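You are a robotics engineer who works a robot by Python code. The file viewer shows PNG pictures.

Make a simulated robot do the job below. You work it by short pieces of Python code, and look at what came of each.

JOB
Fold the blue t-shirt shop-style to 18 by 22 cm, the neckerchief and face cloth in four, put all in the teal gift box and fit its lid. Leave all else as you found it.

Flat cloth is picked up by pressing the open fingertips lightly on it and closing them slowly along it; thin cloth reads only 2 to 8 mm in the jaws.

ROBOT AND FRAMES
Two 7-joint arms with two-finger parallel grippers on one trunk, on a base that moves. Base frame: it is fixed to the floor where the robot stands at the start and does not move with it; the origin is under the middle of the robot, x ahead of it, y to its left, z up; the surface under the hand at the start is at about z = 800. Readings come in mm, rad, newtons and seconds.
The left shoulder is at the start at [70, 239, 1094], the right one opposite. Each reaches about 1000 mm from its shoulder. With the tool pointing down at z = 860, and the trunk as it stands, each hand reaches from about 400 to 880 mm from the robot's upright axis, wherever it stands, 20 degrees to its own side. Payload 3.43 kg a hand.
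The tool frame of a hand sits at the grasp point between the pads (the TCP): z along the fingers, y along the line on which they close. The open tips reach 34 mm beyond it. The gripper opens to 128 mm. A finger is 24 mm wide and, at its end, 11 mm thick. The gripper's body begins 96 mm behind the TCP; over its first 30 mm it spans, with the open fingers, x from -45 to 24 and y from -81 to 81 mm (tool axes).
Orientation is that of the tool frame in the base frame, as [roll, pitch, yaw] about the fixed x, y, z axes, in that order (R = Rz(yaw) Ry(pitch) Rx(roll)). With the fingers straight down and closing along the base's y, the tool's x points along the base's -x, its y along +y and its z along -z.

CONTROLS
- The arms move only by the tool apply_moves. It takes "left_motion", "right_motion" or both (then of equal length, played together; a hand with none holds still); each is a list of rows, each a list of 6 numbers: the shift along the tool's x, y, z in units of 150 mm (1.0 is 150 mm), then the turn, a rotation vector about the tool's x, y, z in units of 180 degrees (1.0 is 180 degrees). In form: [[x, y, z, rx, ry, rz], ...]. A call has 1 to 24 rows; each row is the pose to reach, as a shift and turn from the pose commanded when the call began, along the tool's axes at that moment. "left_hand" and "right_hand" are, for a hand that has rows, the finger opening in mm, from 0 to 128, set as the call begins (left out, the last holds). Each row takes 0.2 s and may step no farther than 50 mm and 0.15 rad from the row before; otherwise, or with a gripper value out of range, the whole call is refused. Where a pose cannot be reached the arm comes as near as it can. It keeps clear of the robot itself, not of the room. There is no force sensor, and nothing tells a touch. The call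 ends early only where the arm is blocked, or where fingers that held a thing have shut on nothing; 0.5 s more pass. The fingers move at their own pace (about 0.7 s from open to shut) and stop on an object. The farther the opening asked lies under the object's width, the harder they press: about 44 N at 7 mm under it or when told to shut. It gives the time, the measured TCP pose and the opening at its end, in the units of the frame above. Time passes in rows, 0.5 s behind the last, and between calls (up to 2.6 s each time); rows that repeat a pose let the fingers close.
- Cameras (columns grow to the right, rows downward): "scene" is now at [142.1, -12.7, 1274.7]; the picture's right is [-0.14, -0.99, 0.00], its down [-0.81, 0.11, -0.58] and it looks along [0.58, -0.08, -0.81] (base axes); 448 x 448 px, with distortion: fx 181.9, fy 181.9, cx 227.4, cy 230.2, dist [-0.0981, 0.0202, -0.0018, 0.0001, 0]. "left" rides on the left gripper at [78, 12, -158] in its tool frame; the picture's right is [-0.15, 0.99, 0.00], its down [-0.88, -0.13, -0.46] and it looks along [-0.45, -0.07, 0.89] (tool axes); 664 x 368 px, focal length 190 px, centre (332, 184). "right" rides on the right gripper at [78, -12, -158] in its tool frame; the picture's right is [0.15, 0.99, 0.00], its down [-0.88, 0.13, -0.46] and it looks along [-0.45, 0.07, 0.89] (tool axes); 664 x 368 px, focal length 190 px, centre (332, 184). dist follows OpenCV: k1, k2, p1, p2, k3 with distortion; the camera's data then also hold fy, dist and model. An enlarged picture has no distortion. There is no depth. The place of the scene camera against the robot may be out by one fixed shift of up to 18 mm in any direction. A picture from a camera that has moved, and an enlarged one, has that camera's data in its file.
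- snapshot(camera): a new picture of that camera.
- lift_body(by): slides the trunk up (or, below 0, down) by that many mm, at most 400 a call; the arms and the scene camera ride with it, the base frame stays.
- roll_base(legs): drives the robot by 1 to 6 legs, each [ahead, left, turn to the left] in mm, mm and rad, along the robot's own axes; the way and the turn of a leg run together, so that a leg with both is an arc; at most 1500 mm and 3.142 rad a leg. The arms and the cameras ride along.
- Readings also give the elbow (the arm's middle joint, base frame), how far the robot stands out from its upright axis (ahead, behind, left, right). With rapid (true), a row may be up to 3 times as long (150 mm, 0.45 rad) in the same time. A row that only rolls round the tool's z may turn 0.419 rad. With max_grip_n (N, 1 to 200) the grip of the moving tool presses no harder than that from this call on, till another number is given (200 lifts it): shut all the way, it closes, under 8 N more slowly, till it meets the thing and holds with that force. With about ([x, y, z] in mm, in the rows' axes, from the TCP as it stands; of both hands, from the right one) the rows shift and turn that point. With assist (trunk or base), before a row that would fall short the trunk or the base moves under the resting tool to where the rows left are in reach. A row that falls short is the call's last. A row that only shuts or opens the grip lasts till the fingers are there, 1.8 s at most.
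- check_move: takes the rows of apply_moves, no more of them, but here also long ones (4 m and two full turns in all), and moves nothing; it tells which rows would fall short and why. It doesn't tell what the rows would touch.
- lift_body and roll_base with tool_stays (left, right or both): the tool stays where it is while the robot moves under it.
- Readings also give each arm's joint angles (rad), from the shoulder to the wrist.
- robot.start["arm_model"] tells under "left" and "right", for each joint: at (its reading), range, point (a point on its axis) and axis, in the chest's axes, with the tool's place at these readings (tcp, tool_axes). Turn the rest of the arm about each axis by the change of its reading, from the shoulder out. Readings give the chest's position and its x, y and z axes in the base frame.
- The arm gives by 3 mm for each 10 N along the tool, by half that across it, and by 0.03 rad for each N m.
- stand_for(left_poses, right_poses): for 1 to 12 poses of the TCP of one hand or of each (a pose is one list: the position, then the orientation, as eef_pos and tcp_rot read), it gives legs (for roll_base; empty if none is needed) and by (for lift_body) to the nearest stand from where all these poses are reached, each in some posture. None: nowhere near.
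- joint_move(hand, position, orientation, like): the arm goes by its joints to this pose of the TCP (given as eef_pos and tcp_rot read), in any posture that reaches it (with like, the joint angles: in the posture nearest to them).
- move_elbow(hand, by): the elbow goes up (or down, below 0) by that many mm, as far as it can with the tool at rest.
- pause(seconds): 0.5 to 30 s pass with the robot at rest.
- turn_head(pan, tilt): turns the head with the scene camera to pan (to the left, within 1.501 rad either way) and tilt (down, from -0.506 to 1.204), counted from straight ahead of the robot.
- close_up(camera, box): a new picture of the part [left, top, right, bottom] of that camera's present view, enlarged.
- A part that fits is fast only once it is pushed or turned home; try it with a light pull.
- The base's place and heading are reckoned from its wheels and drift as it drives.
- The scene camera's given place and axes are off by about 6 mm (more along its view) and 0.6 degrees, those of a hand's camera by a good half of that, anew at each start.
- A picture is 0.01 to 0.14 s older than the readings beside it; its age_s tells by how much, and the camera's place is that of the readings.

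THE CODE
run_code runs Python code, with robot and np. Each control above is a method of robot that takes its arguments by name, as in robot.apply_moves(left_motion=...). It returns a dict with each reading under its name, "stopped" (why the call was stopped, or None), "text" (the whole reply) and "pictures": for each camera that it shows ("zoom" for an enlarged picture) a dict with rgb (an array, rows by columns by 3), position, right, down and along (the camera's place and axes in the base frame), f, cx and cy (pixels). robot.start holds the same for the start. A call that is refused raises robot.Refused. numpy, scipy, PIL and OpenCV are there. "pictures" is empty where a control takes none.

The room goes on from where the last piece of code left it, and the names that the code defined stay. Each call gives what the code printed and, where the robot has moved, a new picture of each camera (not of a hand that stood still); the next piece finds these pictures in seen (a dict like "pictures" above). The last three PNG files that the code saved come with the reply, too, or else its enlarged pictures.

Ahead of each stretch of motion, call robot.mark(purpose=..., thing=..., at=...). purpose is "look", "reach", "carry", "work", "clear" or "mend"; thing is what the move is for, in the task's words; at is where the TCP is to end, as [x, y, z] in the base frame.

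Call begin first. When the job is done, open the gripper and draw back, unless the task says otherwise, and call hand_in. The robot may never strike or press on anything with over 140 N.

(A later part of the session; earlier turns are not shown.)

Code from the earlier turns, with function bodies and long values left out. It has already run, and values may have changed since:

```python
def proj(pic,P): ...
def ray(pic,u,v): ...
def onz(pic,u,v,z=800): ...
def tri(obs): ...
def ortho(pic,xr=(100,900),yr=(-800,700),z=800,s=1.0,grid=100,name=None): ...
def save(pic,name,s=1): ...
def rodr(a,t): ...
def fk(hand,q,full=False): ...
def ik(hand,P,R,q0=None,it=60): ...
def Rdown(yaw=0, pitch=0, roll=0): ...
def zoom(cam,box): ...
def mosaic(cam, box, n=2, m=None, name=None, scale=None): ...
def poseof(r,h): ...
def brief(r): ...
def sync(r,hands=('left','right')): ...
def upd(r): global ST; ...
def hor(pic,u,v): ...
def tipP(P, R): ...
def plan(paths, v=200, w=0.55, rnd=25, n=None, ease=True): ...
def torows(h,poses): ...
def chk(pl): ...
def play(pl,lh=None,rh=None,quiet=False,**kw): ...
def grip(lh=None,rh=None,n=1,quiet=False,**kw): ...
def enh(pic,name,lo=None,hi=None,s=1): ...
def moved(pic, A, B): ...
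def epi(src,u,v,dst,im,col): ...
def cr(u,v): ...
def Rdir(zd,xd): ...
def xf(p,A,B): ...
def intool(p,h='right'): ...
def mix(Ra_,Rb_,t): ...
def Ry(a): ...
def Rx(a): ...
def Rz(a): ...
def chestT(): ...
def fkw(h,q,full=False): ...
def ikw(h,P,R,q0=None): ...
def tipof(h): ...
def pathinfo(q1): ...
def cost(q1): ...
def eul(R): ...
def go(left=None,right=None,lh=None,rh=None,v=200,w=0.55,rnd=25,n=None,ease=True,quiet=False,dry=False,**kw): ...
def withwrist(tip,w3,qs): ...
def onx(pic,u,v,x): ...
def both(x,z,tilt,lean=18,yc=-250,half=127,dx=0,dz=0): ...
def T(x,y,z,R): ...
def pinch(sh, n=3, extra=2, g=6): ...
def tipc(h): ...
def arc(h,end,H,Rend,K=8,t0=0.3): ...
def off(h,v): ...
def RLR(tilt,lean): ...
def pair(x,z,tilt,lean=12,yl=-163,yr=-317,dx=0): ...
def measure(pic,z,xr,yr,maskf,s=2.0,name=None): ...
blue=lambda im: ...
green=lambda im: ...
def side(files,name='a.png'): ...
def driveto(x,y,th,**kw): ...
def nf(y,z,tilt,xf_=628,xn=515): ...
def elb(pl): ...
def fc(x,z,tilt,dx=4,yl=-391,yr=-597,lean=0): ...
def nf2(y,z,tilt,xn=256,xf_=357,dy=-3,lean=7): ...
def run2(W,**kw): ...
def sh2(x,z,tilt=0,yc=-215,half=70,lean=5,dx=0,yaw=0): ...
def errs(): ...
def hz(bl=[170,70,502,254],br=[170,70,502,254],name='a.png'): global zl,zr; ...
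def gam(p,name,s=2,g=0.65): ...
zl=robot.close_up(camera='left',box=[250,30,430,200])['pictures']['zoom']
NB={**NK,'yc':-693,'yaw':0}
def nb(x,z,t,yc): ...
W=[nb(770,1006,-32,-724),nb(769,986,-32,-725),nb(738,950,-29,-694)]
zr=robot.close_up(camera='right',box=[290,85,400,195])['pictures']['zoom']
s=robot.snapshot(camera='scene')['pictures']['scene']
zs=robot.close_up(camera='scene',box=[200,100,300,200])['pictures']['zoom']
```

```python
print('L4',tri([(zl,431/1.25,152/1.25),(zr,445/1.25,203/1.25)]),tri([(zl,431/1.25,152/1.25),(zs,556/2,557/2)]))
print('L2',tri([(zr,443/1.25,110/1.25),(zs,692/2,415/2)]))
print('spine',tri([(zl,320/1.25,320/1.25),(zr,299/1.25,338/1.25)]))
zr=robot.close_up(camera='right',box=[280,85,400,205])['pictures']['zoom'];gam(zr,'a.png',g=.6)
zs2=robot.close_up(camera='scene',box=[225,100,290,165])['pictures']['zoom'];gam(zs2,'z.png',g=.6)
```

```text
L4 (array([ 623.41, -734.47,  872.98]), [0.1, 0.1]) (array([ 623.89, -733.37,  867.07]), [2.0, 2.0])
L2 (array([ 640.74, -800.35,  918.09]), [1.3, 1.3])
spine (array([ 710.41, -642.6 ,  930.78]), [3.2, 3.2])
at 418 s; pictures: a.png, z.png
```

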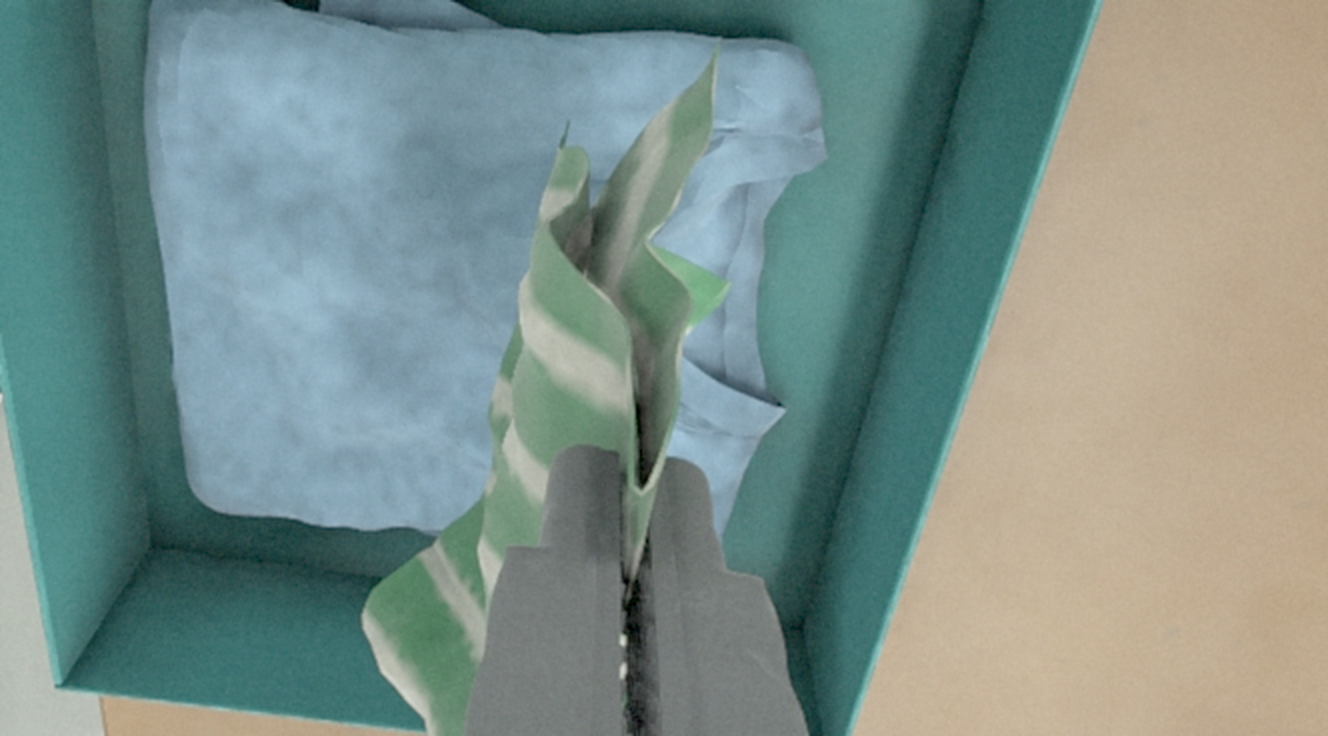

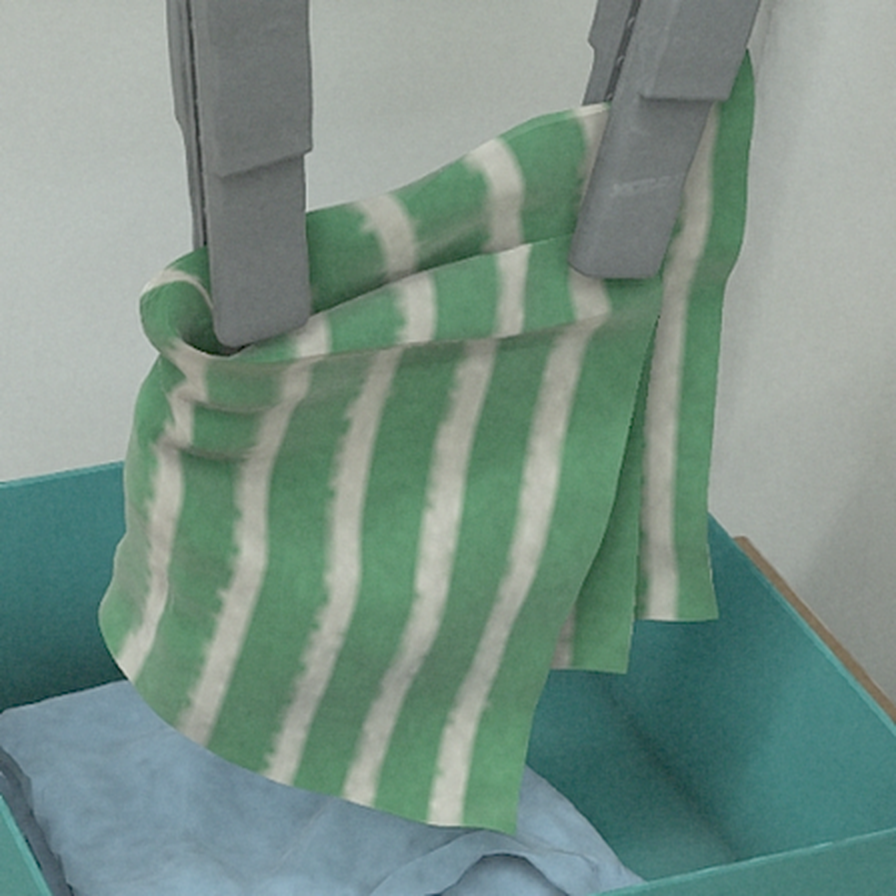

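```python
robot.mark(purpose='mend',thing='neckerchief',at=[455,-480,845])
W=[nb(670,1072,-8,-680),nb(700,1072,-20,-520),nb(720,1010,-27,-425),nb(720,952,-28,-423),nb(640,942,-28,-423),nb(560,900,-27,-423),nb(505,850,-25,-423),nb(470,814,-24,-423)]
pl=run2(W,v=160,rnd=12,dry=True)
r=run2(W,v=160,rnd=12)
hz([170,0,502,184],[130,50,462,234])
zs=robot.close_up(camera='scene',box=[150,150,250,250])['pictures']['zoom'];gam(zs,'z.png',g=.8)
```

```text
23 rows every row is in reach
t=423.4 stop=None base=[-78.6, -352.6, -0.303] chest=[-72.9, -354.8, 1159.5]
 left: [ 454.9 -364.6  844.8] w=2.2 err=[-1.4  2.7  0. ] [-0. -0.  0.] elbow=[473.0, -28.0, 1156.0] q=[1.592, 0.649, -1.944, 2.36, -2.271, 1.389, 0.543]
 right: [ 453.8 -476.8  844.9] w=3.0 err=[-2.5  1.9  0.1] [ 0. -0.  0.] elbow=[256.0, -832.0, 1024.0] q=[1.227, 0.353, -1.463, 2.059, -2.244, 1.473, 2.901]
at 423 s; pictures: scene, right, left, a.png, z.png
```

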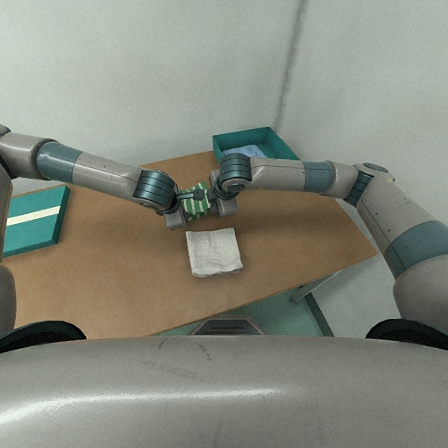

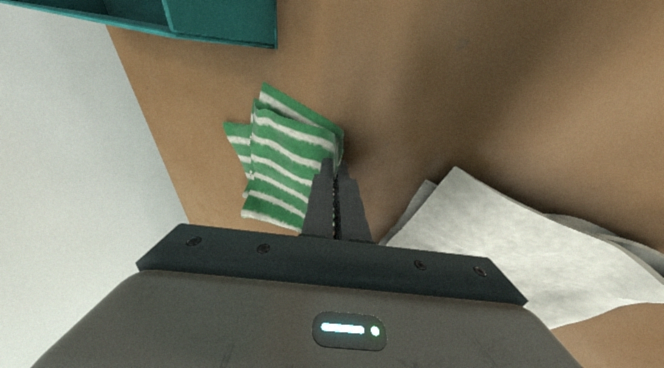

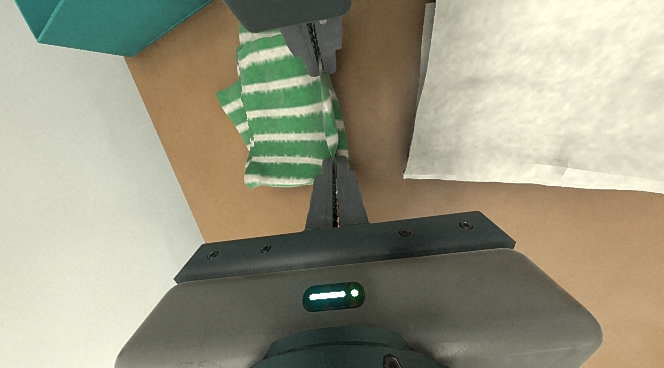

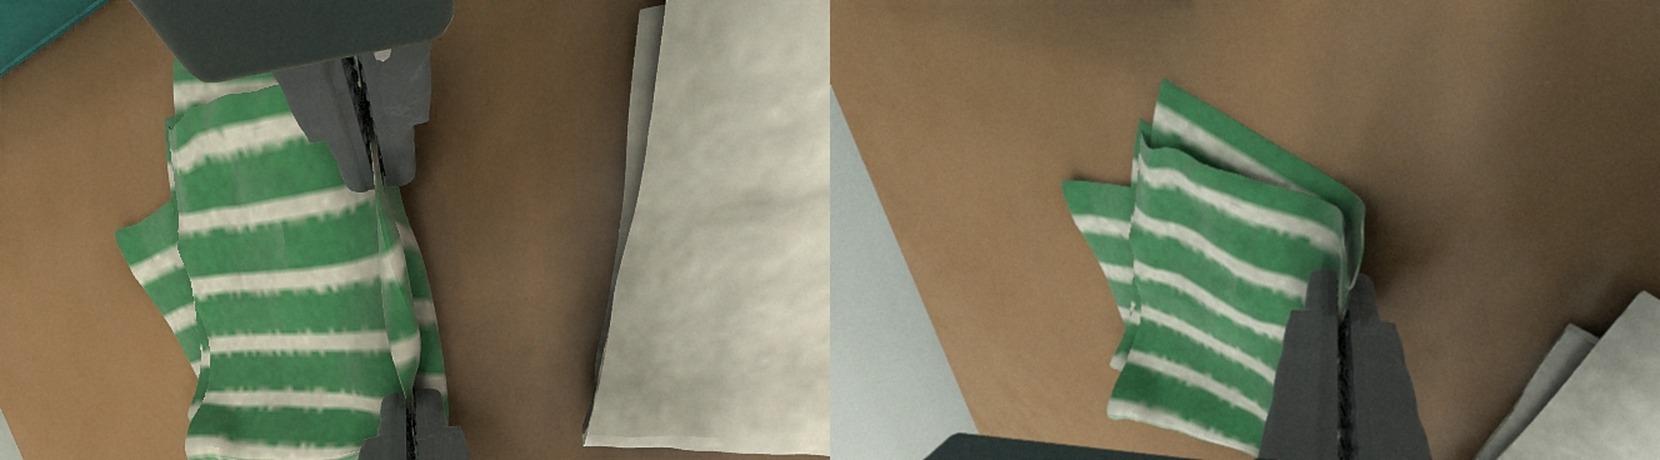

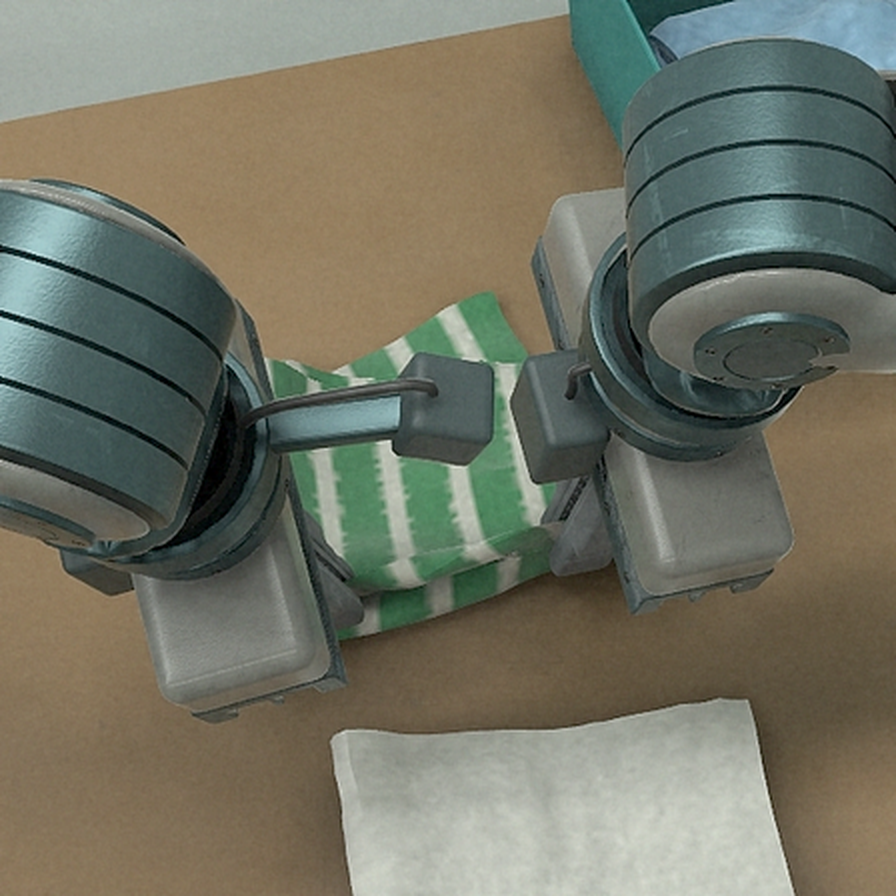

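```python
robot.mark(purpose='clear',thing='neckerchief',at=[425,-480,885])
r=run2([nb(468,816,-24,-423)],lh=26,rh=26,n=2,quiet=True)
w1=nb(445,852,-20,-423)
L=[w1[0],T(480,-300,900,Rx(-6)@Rdown(100)),T(520,-230,915,Rdown(110)),T(530,-215,915,Rdown(115))]
R_=[w1[1],T(410,-470,895,Ry(-8)@Rx(4)@Rdown(110)),T(345,-410,890,Rx(-5)@Rdown(160)),T(315,-378,875,Rx(-9)@Rdown(180))]
pl=go(left=L,right=R_,dry=True)
robot.mark(purpose='reach',thing='face cloth',at=[315,-373,909])
r=go(left=L,right=R_,rnd=15)
pl_=robot.snapshot(camera='left')['pictures']['left'];pr=robot.snapshot(camera='right')['pictures']['right']
ortho(pr,(200,680),(-580,-300),810,1.8,50,'c.png')
zs=robot.close_up(camera='scene',box=[150,165,280,295])['pictures']['zoom'];ortho(zs,(200,680),(-580,-300),810,1.8,50,'d.png');side(['c.png','d.png'],'o.png');gam(zs,'z.png',g=.8)
```

```text
18 rows every row is in reach
t=429.3 stop=None base=[-78.6, -352.6, -0.303] chest=[-72.7, -353.4, 1161.9]
 left: [ 529.7 -215.   949. ] w=26.3 err=[-0.3  0.   0. ] [-0.    0.01 -0.  ] elbow=[407.0, 100.0, 1223.0] q=[1.834, 0.977, -1.848, 2.011, -1.463, 1.456, 0.169]
 right: [ 314.4 -372.8  909. ] w=25.9 err=[-0.6 -0.1  0.4] [-0. -0.  0.] elbow=[342.0, -672.0, 1164.0] q=[1.58, -0.065, -1.63, 2.002, -1.562, 1.669, 1.766]
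at 429 s; pictures: scene, right, left, o.png, z.png
```

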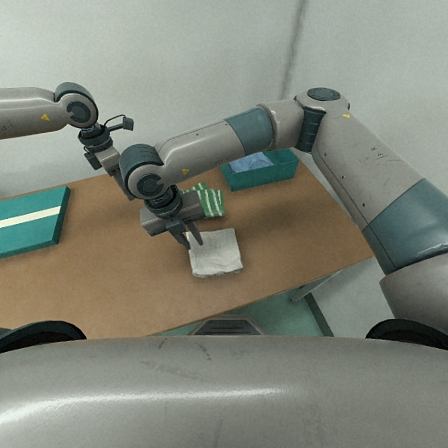

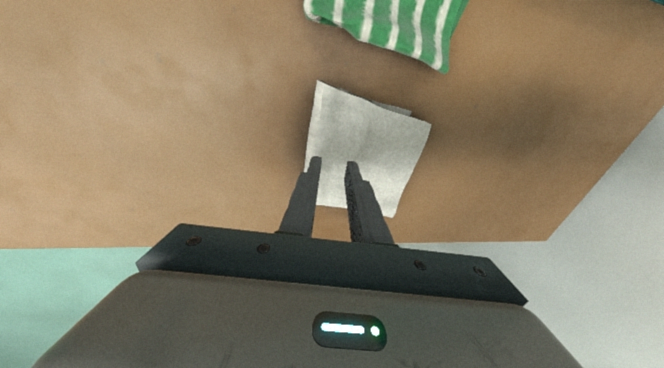

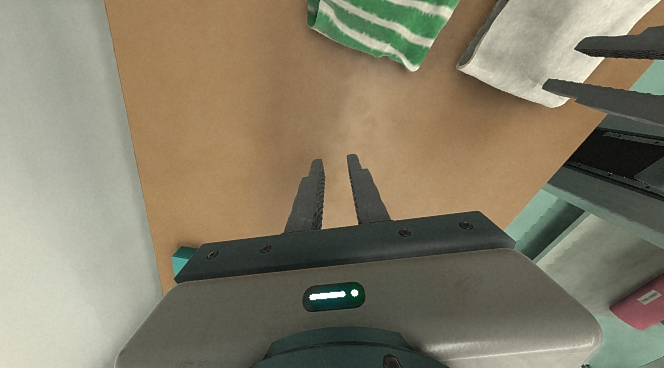

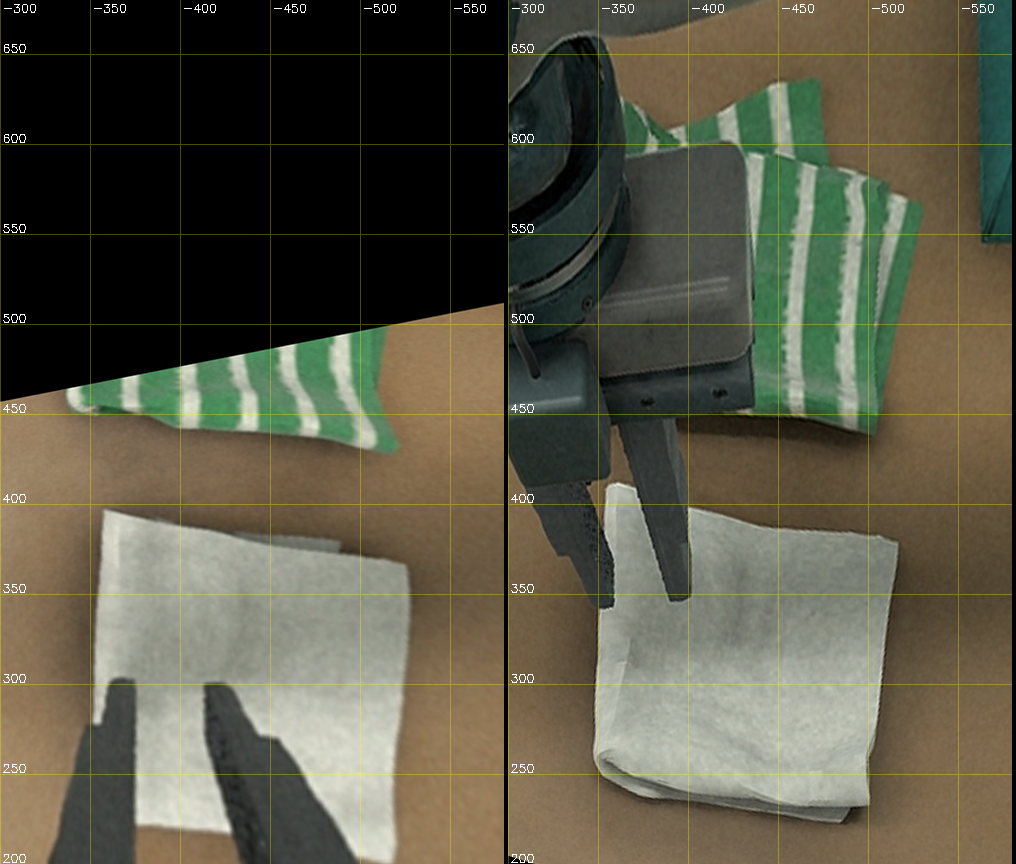

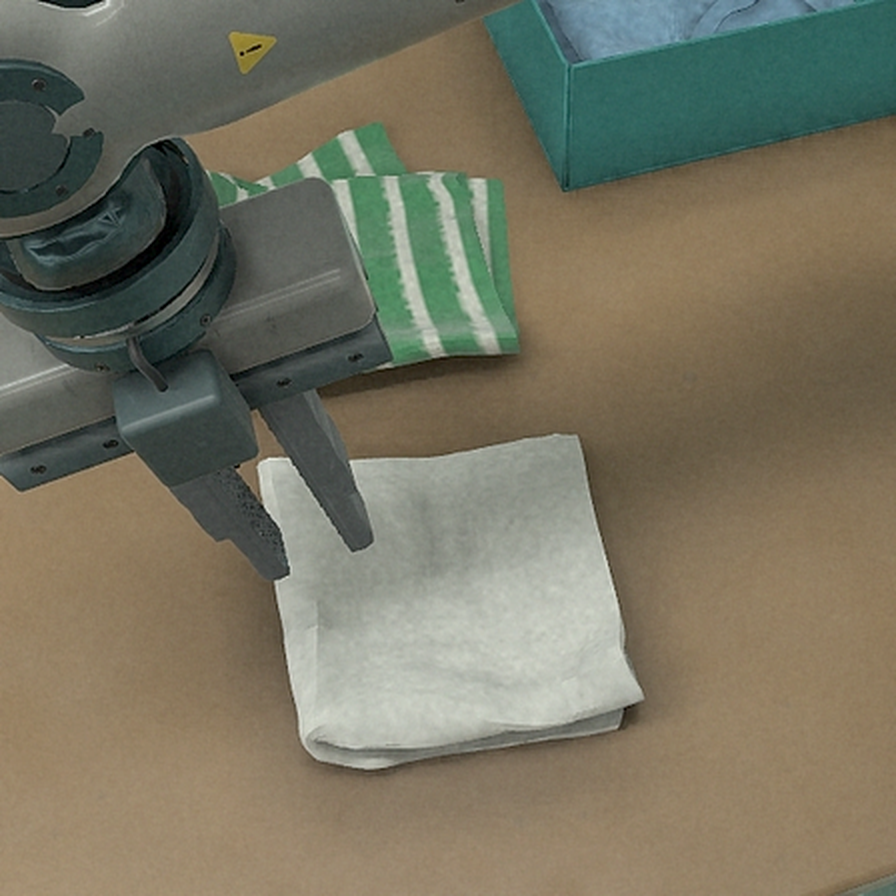

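```python
Rf=Rz(-2)@Rx(-9)@Rdown(180)
robot.mark(purpose='reach',thing='face cloth',at=[316,-371,841])
r=go(right=[T(316,-374,838,Rf),T(316,-376,807.7,Rf)],rh=64,v=65,rnd=4);errs()
robot.mark(purpose='work',thing='face cloth',at=[316,-362,843])
r=pinch({'right':[0,9,2.0]},n=3,extra=1,g=12);errs()
zr=robot.close_up(camera='right',box=[230,60,450,220])['pictures']['zoom'];gam(zr,'a.png',g=.9)
zl=robot.close_up(camera='left',box=[440,0,664,124])['pictures']['zoom'];gam(zl,'b.png',g=1.1)
zs=robot.close_up(camera='scene',box=[165,205,255,295])['pictures']['zoom'];gam(zs,'z.png',g=.9)
```

```text
t=431.0 stop=None base=[-78.6, -352.6, -0.303] chest=[-72.8, -353.2, 1162.0]
 left: [ 529.6 -214.8  949. ] w=26.3 err=[-0.4  0.2  0. ] [-0.  0. -0.] elbow=[407.0, 100.0, 1223.0] q=[1.834, 0.977, -1.848, 2.012, -1.463, 1.456, 0.169]
 right: [ 315.8 -369.7  842.7] w=63.6 err=[-0.4  1.   1.4] [-0.01  0.    0.  ] elbow=[341.0, -667.0, 1120.0] q=[1.484, -0.077, -1.735, 1.958, -1.679, 1.616, 1.782]
left tip [ 529.5 -214.9  915. ] cmd [ 530. -215.  915.] rot err [-0.  0. -0.] w 26.3
right tip [ 315.5 -375.2  809.1] cmd [ 316.  -376.   807.7] rot err [-0.01  0.    0.  ] w 63.6
t=432.5 stop=None base=[-78.6, -352.6, -0.303] chest=[-72.9, -353.4, 1161.9]
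 left: [ 529.5 -214.9  948.9] w=26.3 err=[-0.5  0.1 -0.1] [-0.  0. -0.] elbow=[407.0, 100.0, 1223.0] q=[1.833, 0.977, -1.848, 2.011, -1.463, 1.456, 0.169]
 right: [ 316.1 -361.3  844.1] w=46.6 err=[-0.1  0.4  0.8] [0. 0. 0.] elbow=[342.0, -659.0, 1120.0] q=[1.484, -0.093, -1.731, 1.946, -1.677, 1.616, 1.785]
left tip [ 529.4 -215.   914.9] cmd [ 530. -215.  915.] rot err [-0.  0. -0.] w 26.3
right tip [ 315.9 -366.6  810.5] cmd [ 316.  -367.   809.7] rot err [0. 0. 0.] w 46.6
at 434 s; pictures: scene, right, a.png, b.png, z.png
```

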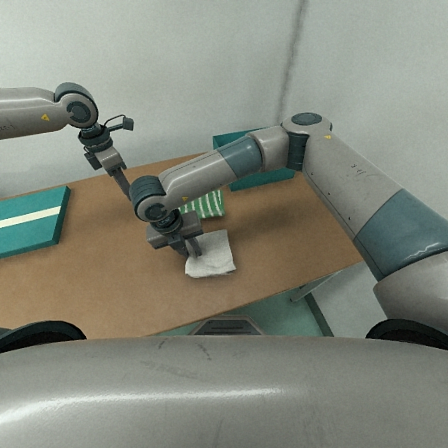

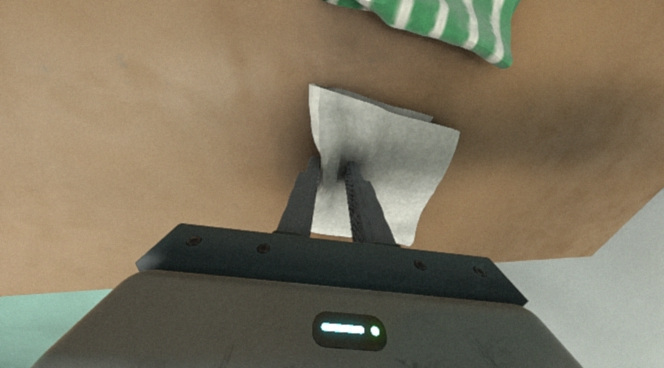

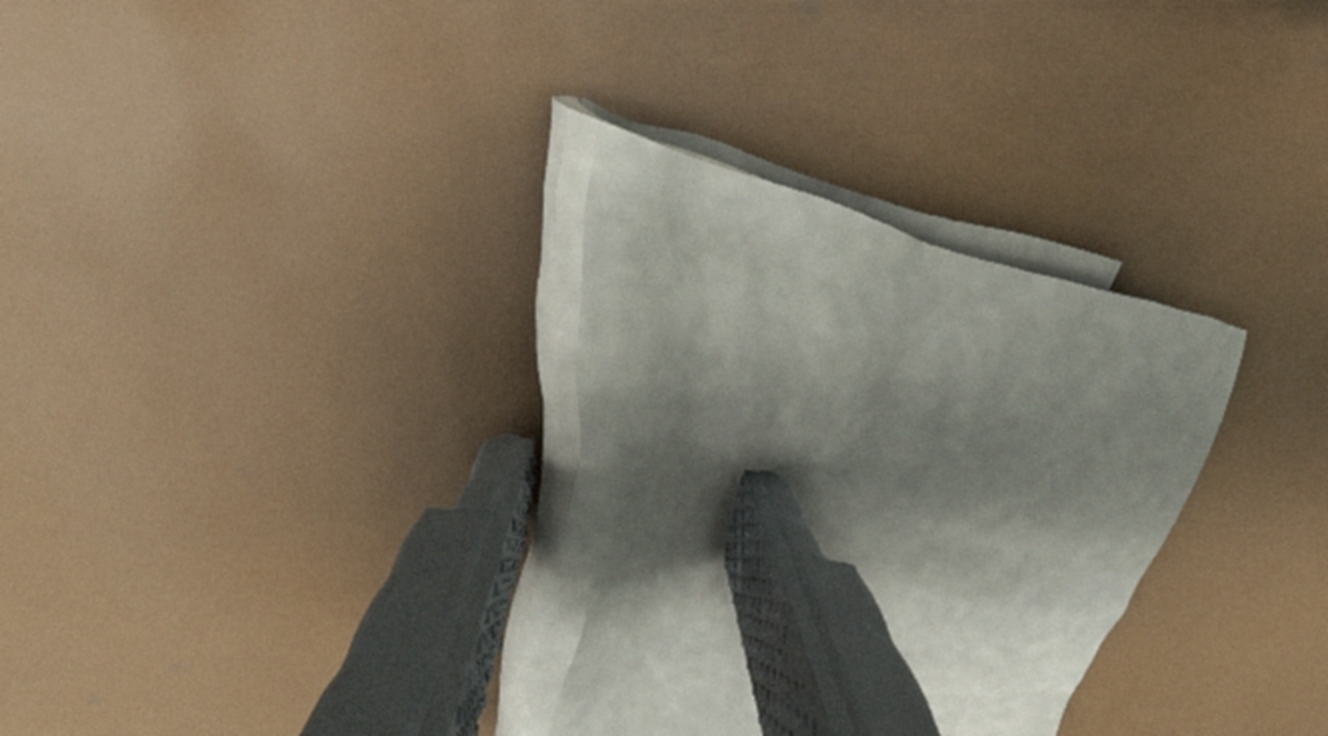

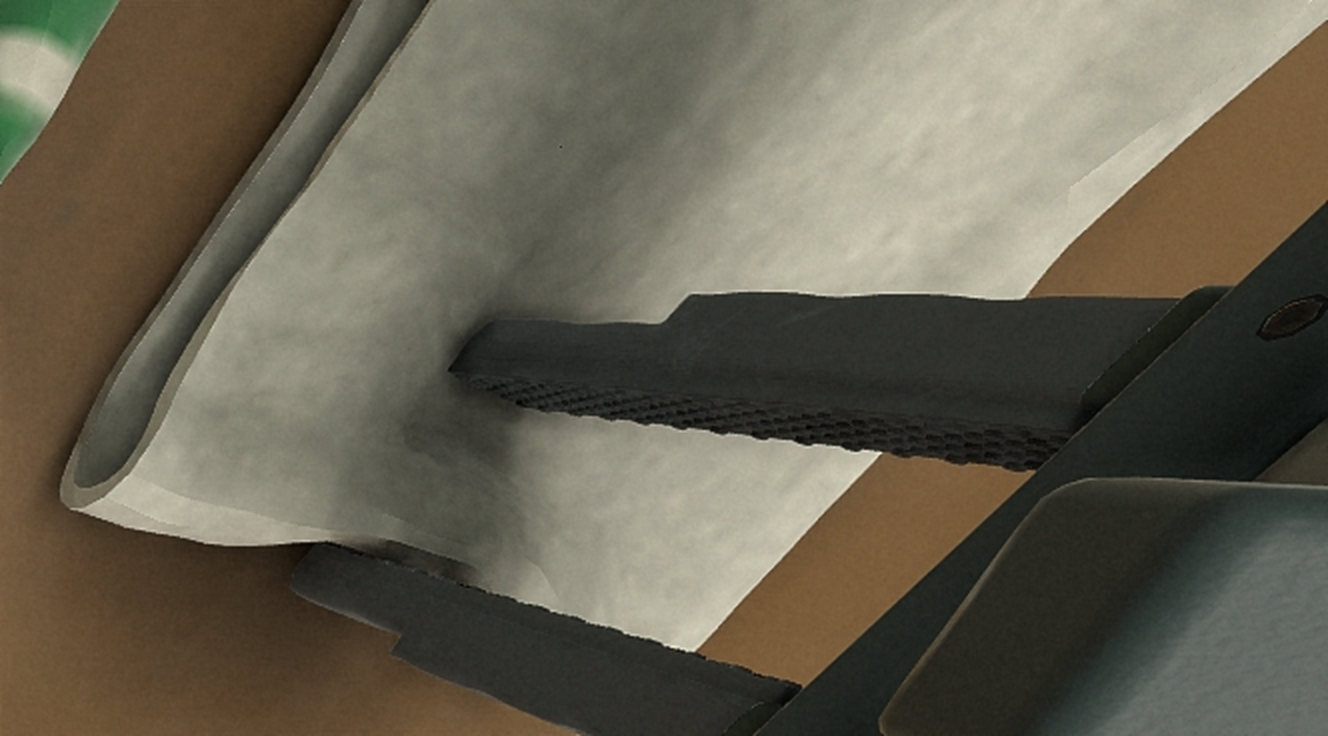

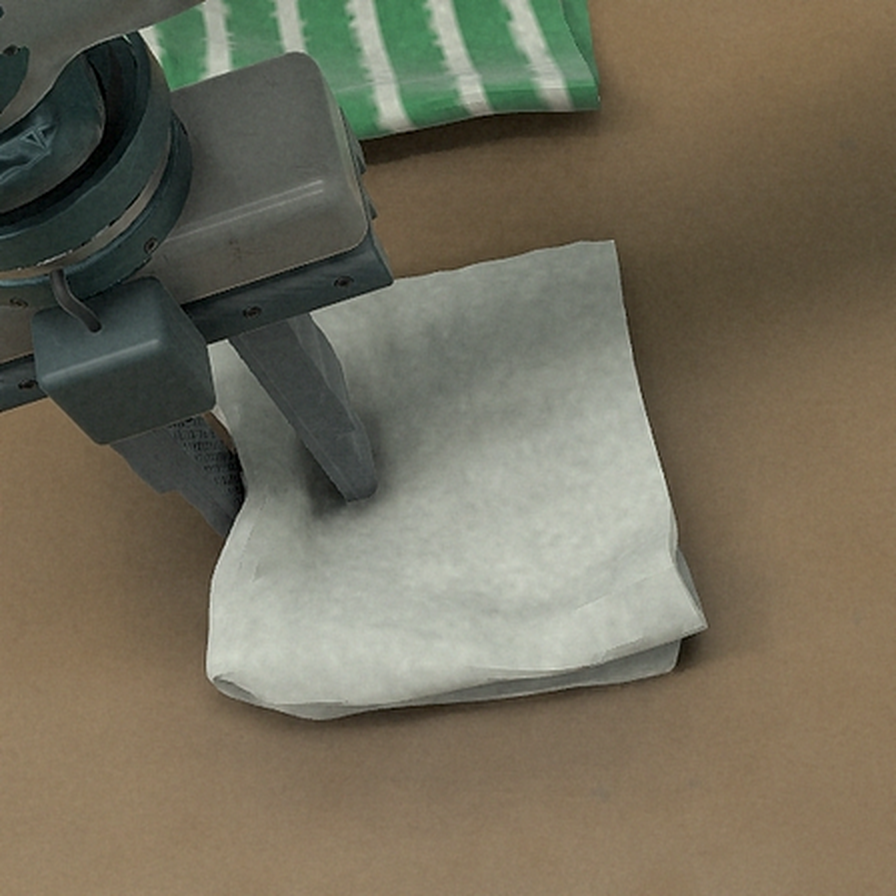

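```python
Rf2=Rz(-2)@Rx(-20)@Rdown(180)
robot.mark(purpose='work',thing='face cloth',at=[316,-343,843])
r=go(right=[T(316,-355,811,Rf2)],n=3,ease=False,rh=0,max_grip_n=30);errs()
zr=robot.close_up(camera='right',box=[230,60,450,220])['pictures']['zoom'];gam(zr,'a.png',g=.9)
zl=robot.close_up(camera='left',box=[440,0,664,124])['pictures']['zoom'];gam(zl,'b.png',g=1.1)
zs=robot.close_up(camera='scene',box=[165,205,255,295])['pictures']['zoom'];gam(zs,'z.png',g=.9)
```

```text
t=435.4 stop=None base=[-78.6, -352.6, -0.303] chest=[-72.9, -353.2, 1161.9]
 left: [ 529.5 -215.1  949. ] w=26.3 err=[-0.5 -0.1  0. ] [-0.    0.01 -0.  ] elbow=[407.0, 100.0, 1223.0] q=[1.834, 0.977, -1.848, 2.011, -1.463, 1.456, 0.169]
 right: [ 316.1 -342.9  844.1] w=10.0 err=[-0.3  0.5  1.2] [-0.  0. -0.] elbow=[347.0, -594.0, 1130.0] q=[1.508, -0.248, -1.782, 1.803, -1.6, 1.735, 1.799]
left tip [ 529.3 -215.2  915. ] cmd [ 530. -215.  915.] rot err [-0.    0.01 -0.  ] w 26.3
right tip [ 315.7 -354.5  812.2] cmd [ 316. -355.  811.] rot err [-0.  0. -0.] w 10.0
at 435 s; pictures: scene, right, a.png, b.png, z.png
```

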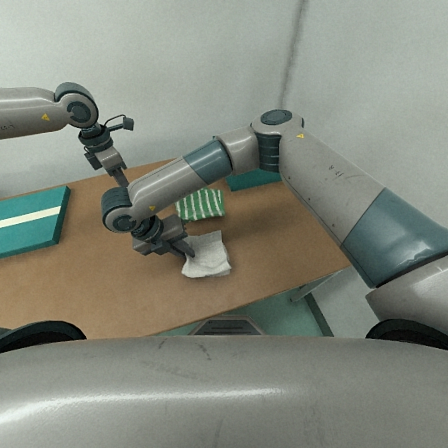

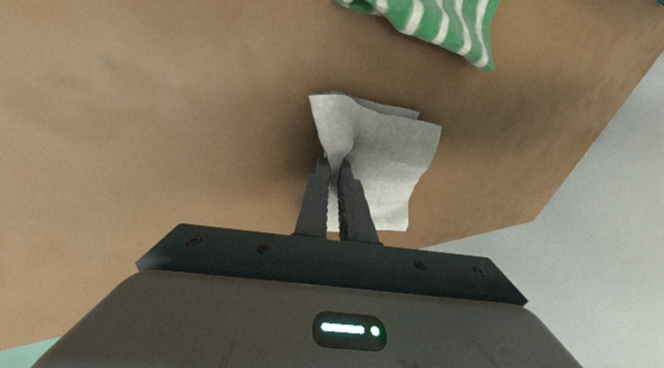

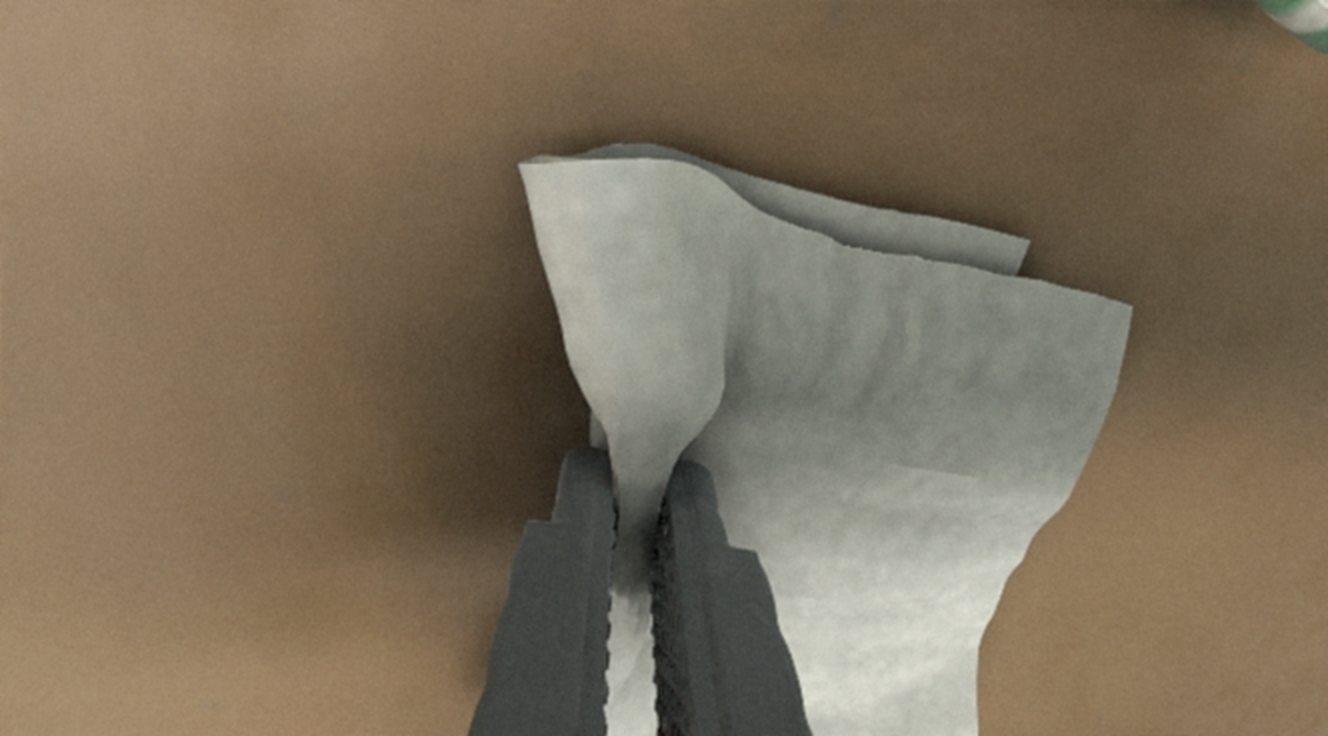

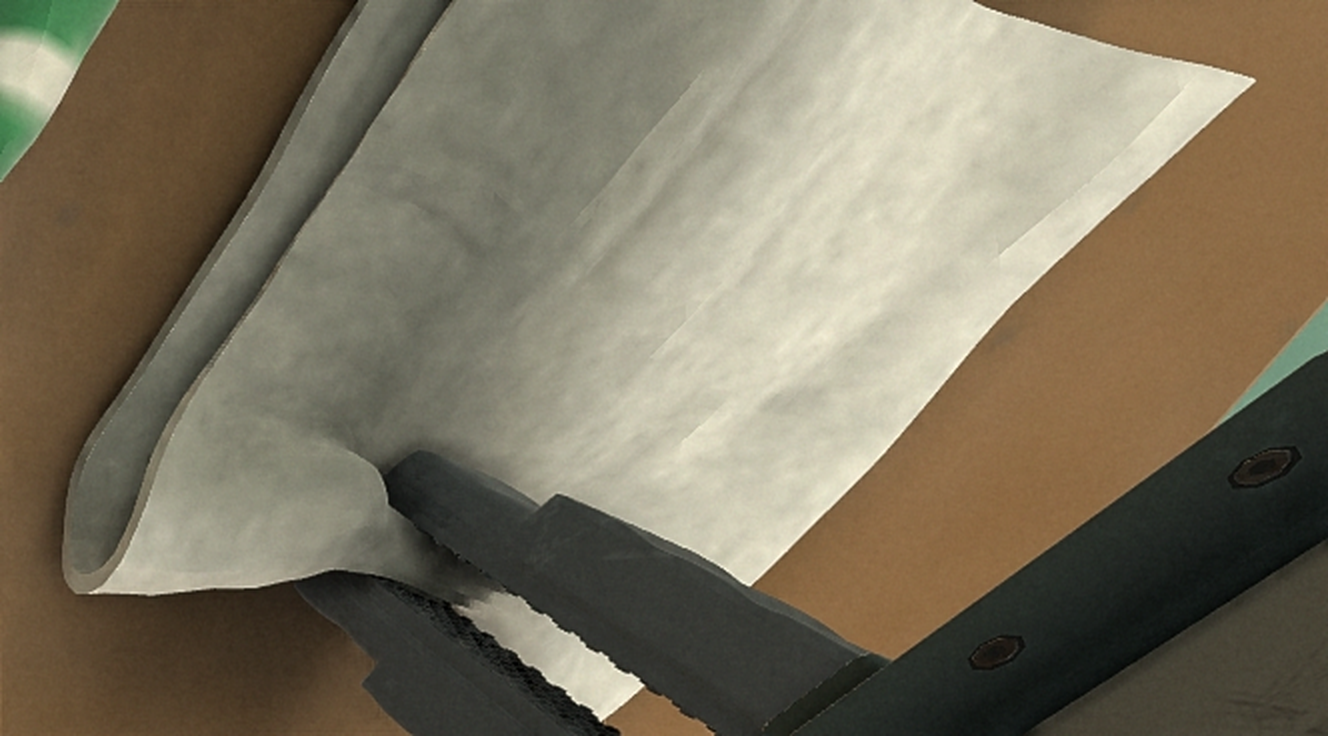

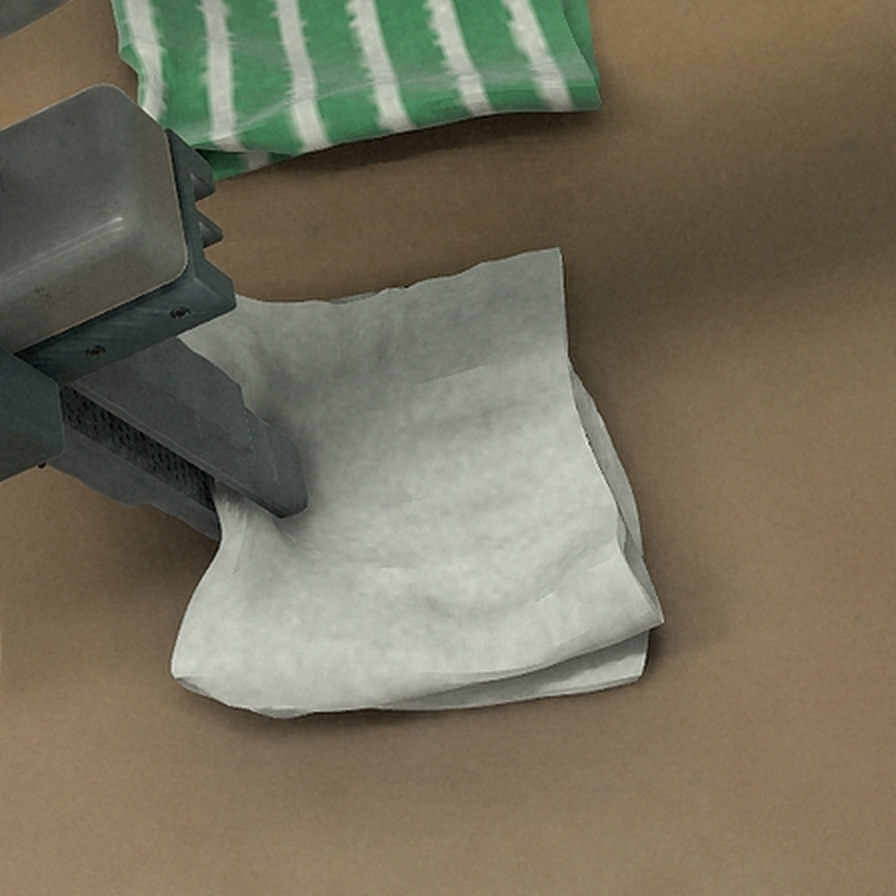

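```python
robot.mark(purpose='carry',thing='face cloth',at=[380,-480,1020])
r=go(right=[T(316,-358,835,Rf2),T(335,-430,935,Rx(-10)@Rdown(180)),T(385,-480,990,Rx(-6)@Rdown(180))],v=130,rnd=15);errs()
zr=robot.close_up(camera='right',box=[230,60,450,220])['pictures']['zoom'];gam(zr,'a.png',g=.9)
zs=robot.close_up(camera='scene',box=[165,125,305,265])['pictures']['zoom'];gam(zs,'z.png',g=.9)
```

```text
t=438.2 stop=None base=[-78.6, -352.6, -0.303] chest=[-72.6, -353.8, 1161.0]
 left: [ 529.7 -214.7  948.8] w=26.3 err=[-0.3  0.3 -0.2] [-0.  0. -0.] elbow=[407.0, 100.0, 1223.0] q=[1.84, 0.979, -1.852, 2.012, -1.459, 1.454, 0.168]
 right: [ 385.1 -475.7 1023.9] w=9.6 err=[0.1 0.7 0.1] [-0.01  0.    0.  ] elbow=[302.0, -779.0, 1244.0] q=[1.761, 0.202, -1.506, 1.927, -1.381, 1.709, 1.431]
left tip [ 529.6 -214.8  914.8] cmd [ 530. -215.  915.] rot err [-0.  0. -0.] w 26.3
right tip [ 385.1 -479.4  990.1] cmd [ 385. -480.  990.] rot err [-0.  0.  0.] w 9.6
at 439 s; pictures: scene, right, a.png, z.png
```

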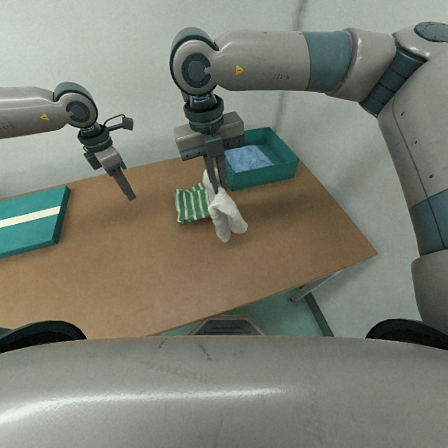

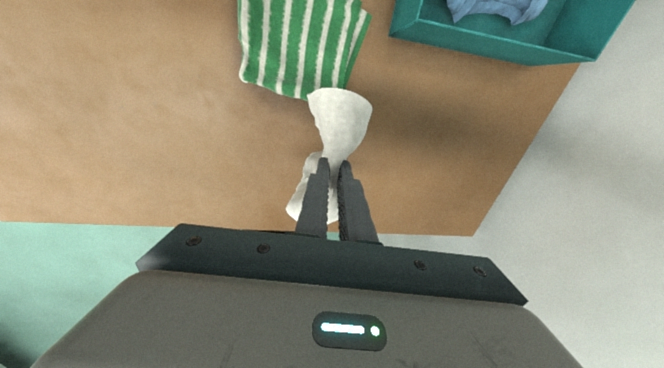

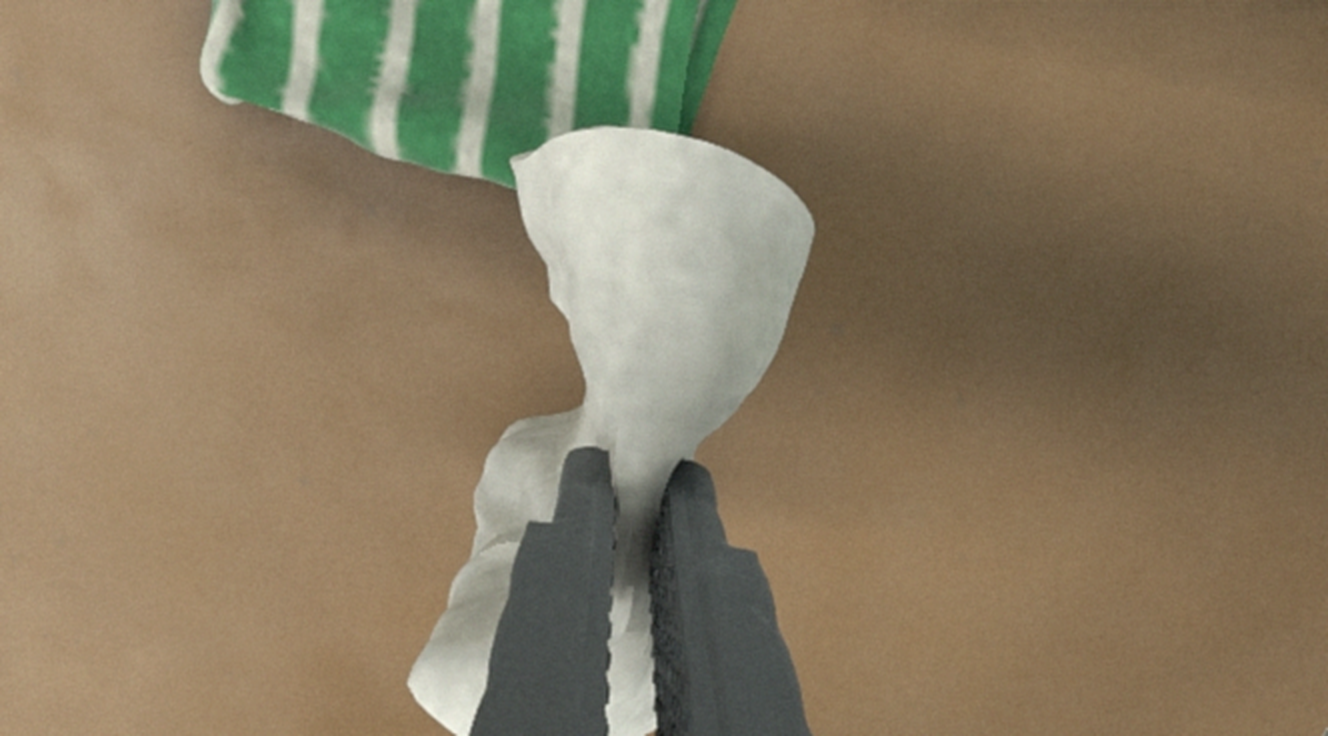

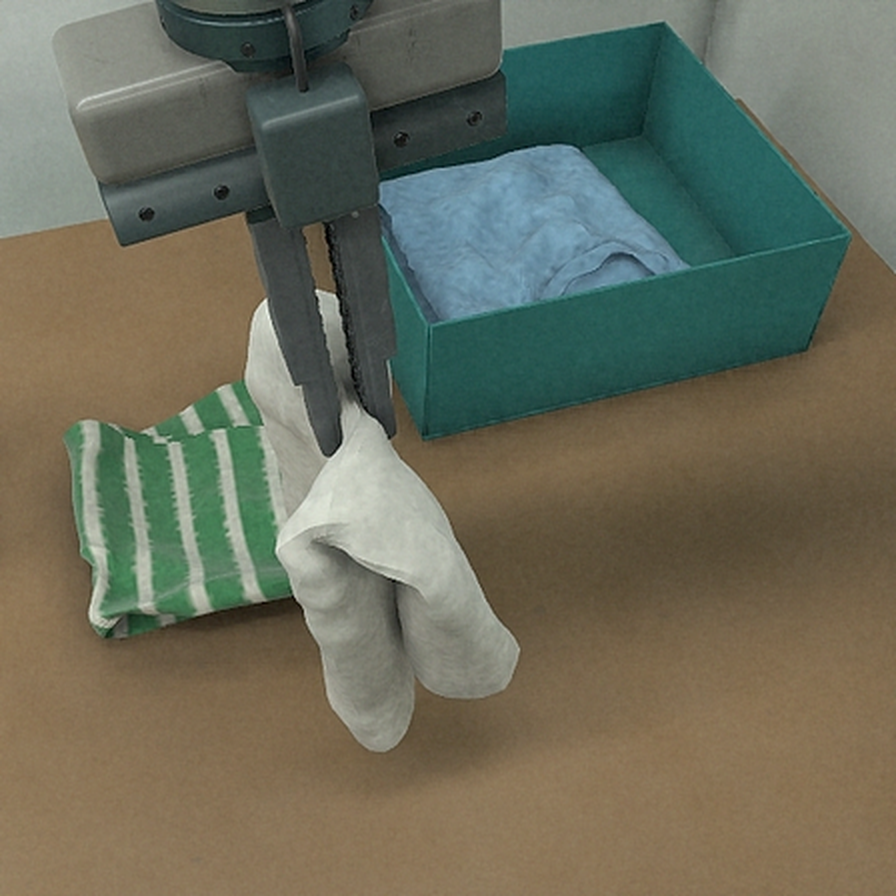

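```python
robot.mark(purpose='carry',thing='face cloth',at=[700,-740,1090])
Rc=Rx(-4)@Rdown(180)
r=go(right=[T(480,-520,1058,Rc),T(580,-640,1060,Rc),T(612,-738,1056,Rc)],v=190,rnd=25,quiet=True)
r=driveto(10,-353,-0.303)
print(tipof('right'))
pr=robot.snapshot(camera='right')['pictures']['right']
zr=robot.close_up(camera='right',box=[180,40,500,217])['pictures']['zoom'];gam(zr,'a.png',g=.8)
zs=robot.close_up(camera='scene',box=[200,85,330,215])['pictures']['zoom'];gam(zs,'z.png',g=.8)
ortho(pr,(520,860),(-880,-540),892,2,50,'o.png')
```

```text
t=444.5 stop=None base=[10.6, -353.9, -0.298] chest=[16.1, -354.6, 1159.5]
 left: [ 617.9 -214.8  950. ] w=26.3 err=[0. 0. 0.] [0. 0. 0.] elbow=[495.0, 101.0, 1222.0] q=[1.843, 0.981, -1.85, 2.014, -1.457, 1.456, 0.168]
 right: [ 700.2 -735.1 1091.1] w=9.6 err=[0. 0. 0.] [0. 0. 0.] elbow=[374.0, -802.0, 1263.0] q=[1.819, 0.265, -1.588, 0.906, -1.48, 1.777, 0.342]
[ 700.13 -737.46 1057.18]
at 445 s; pictures: scene, right, left, a.png, z.png, o.png
```

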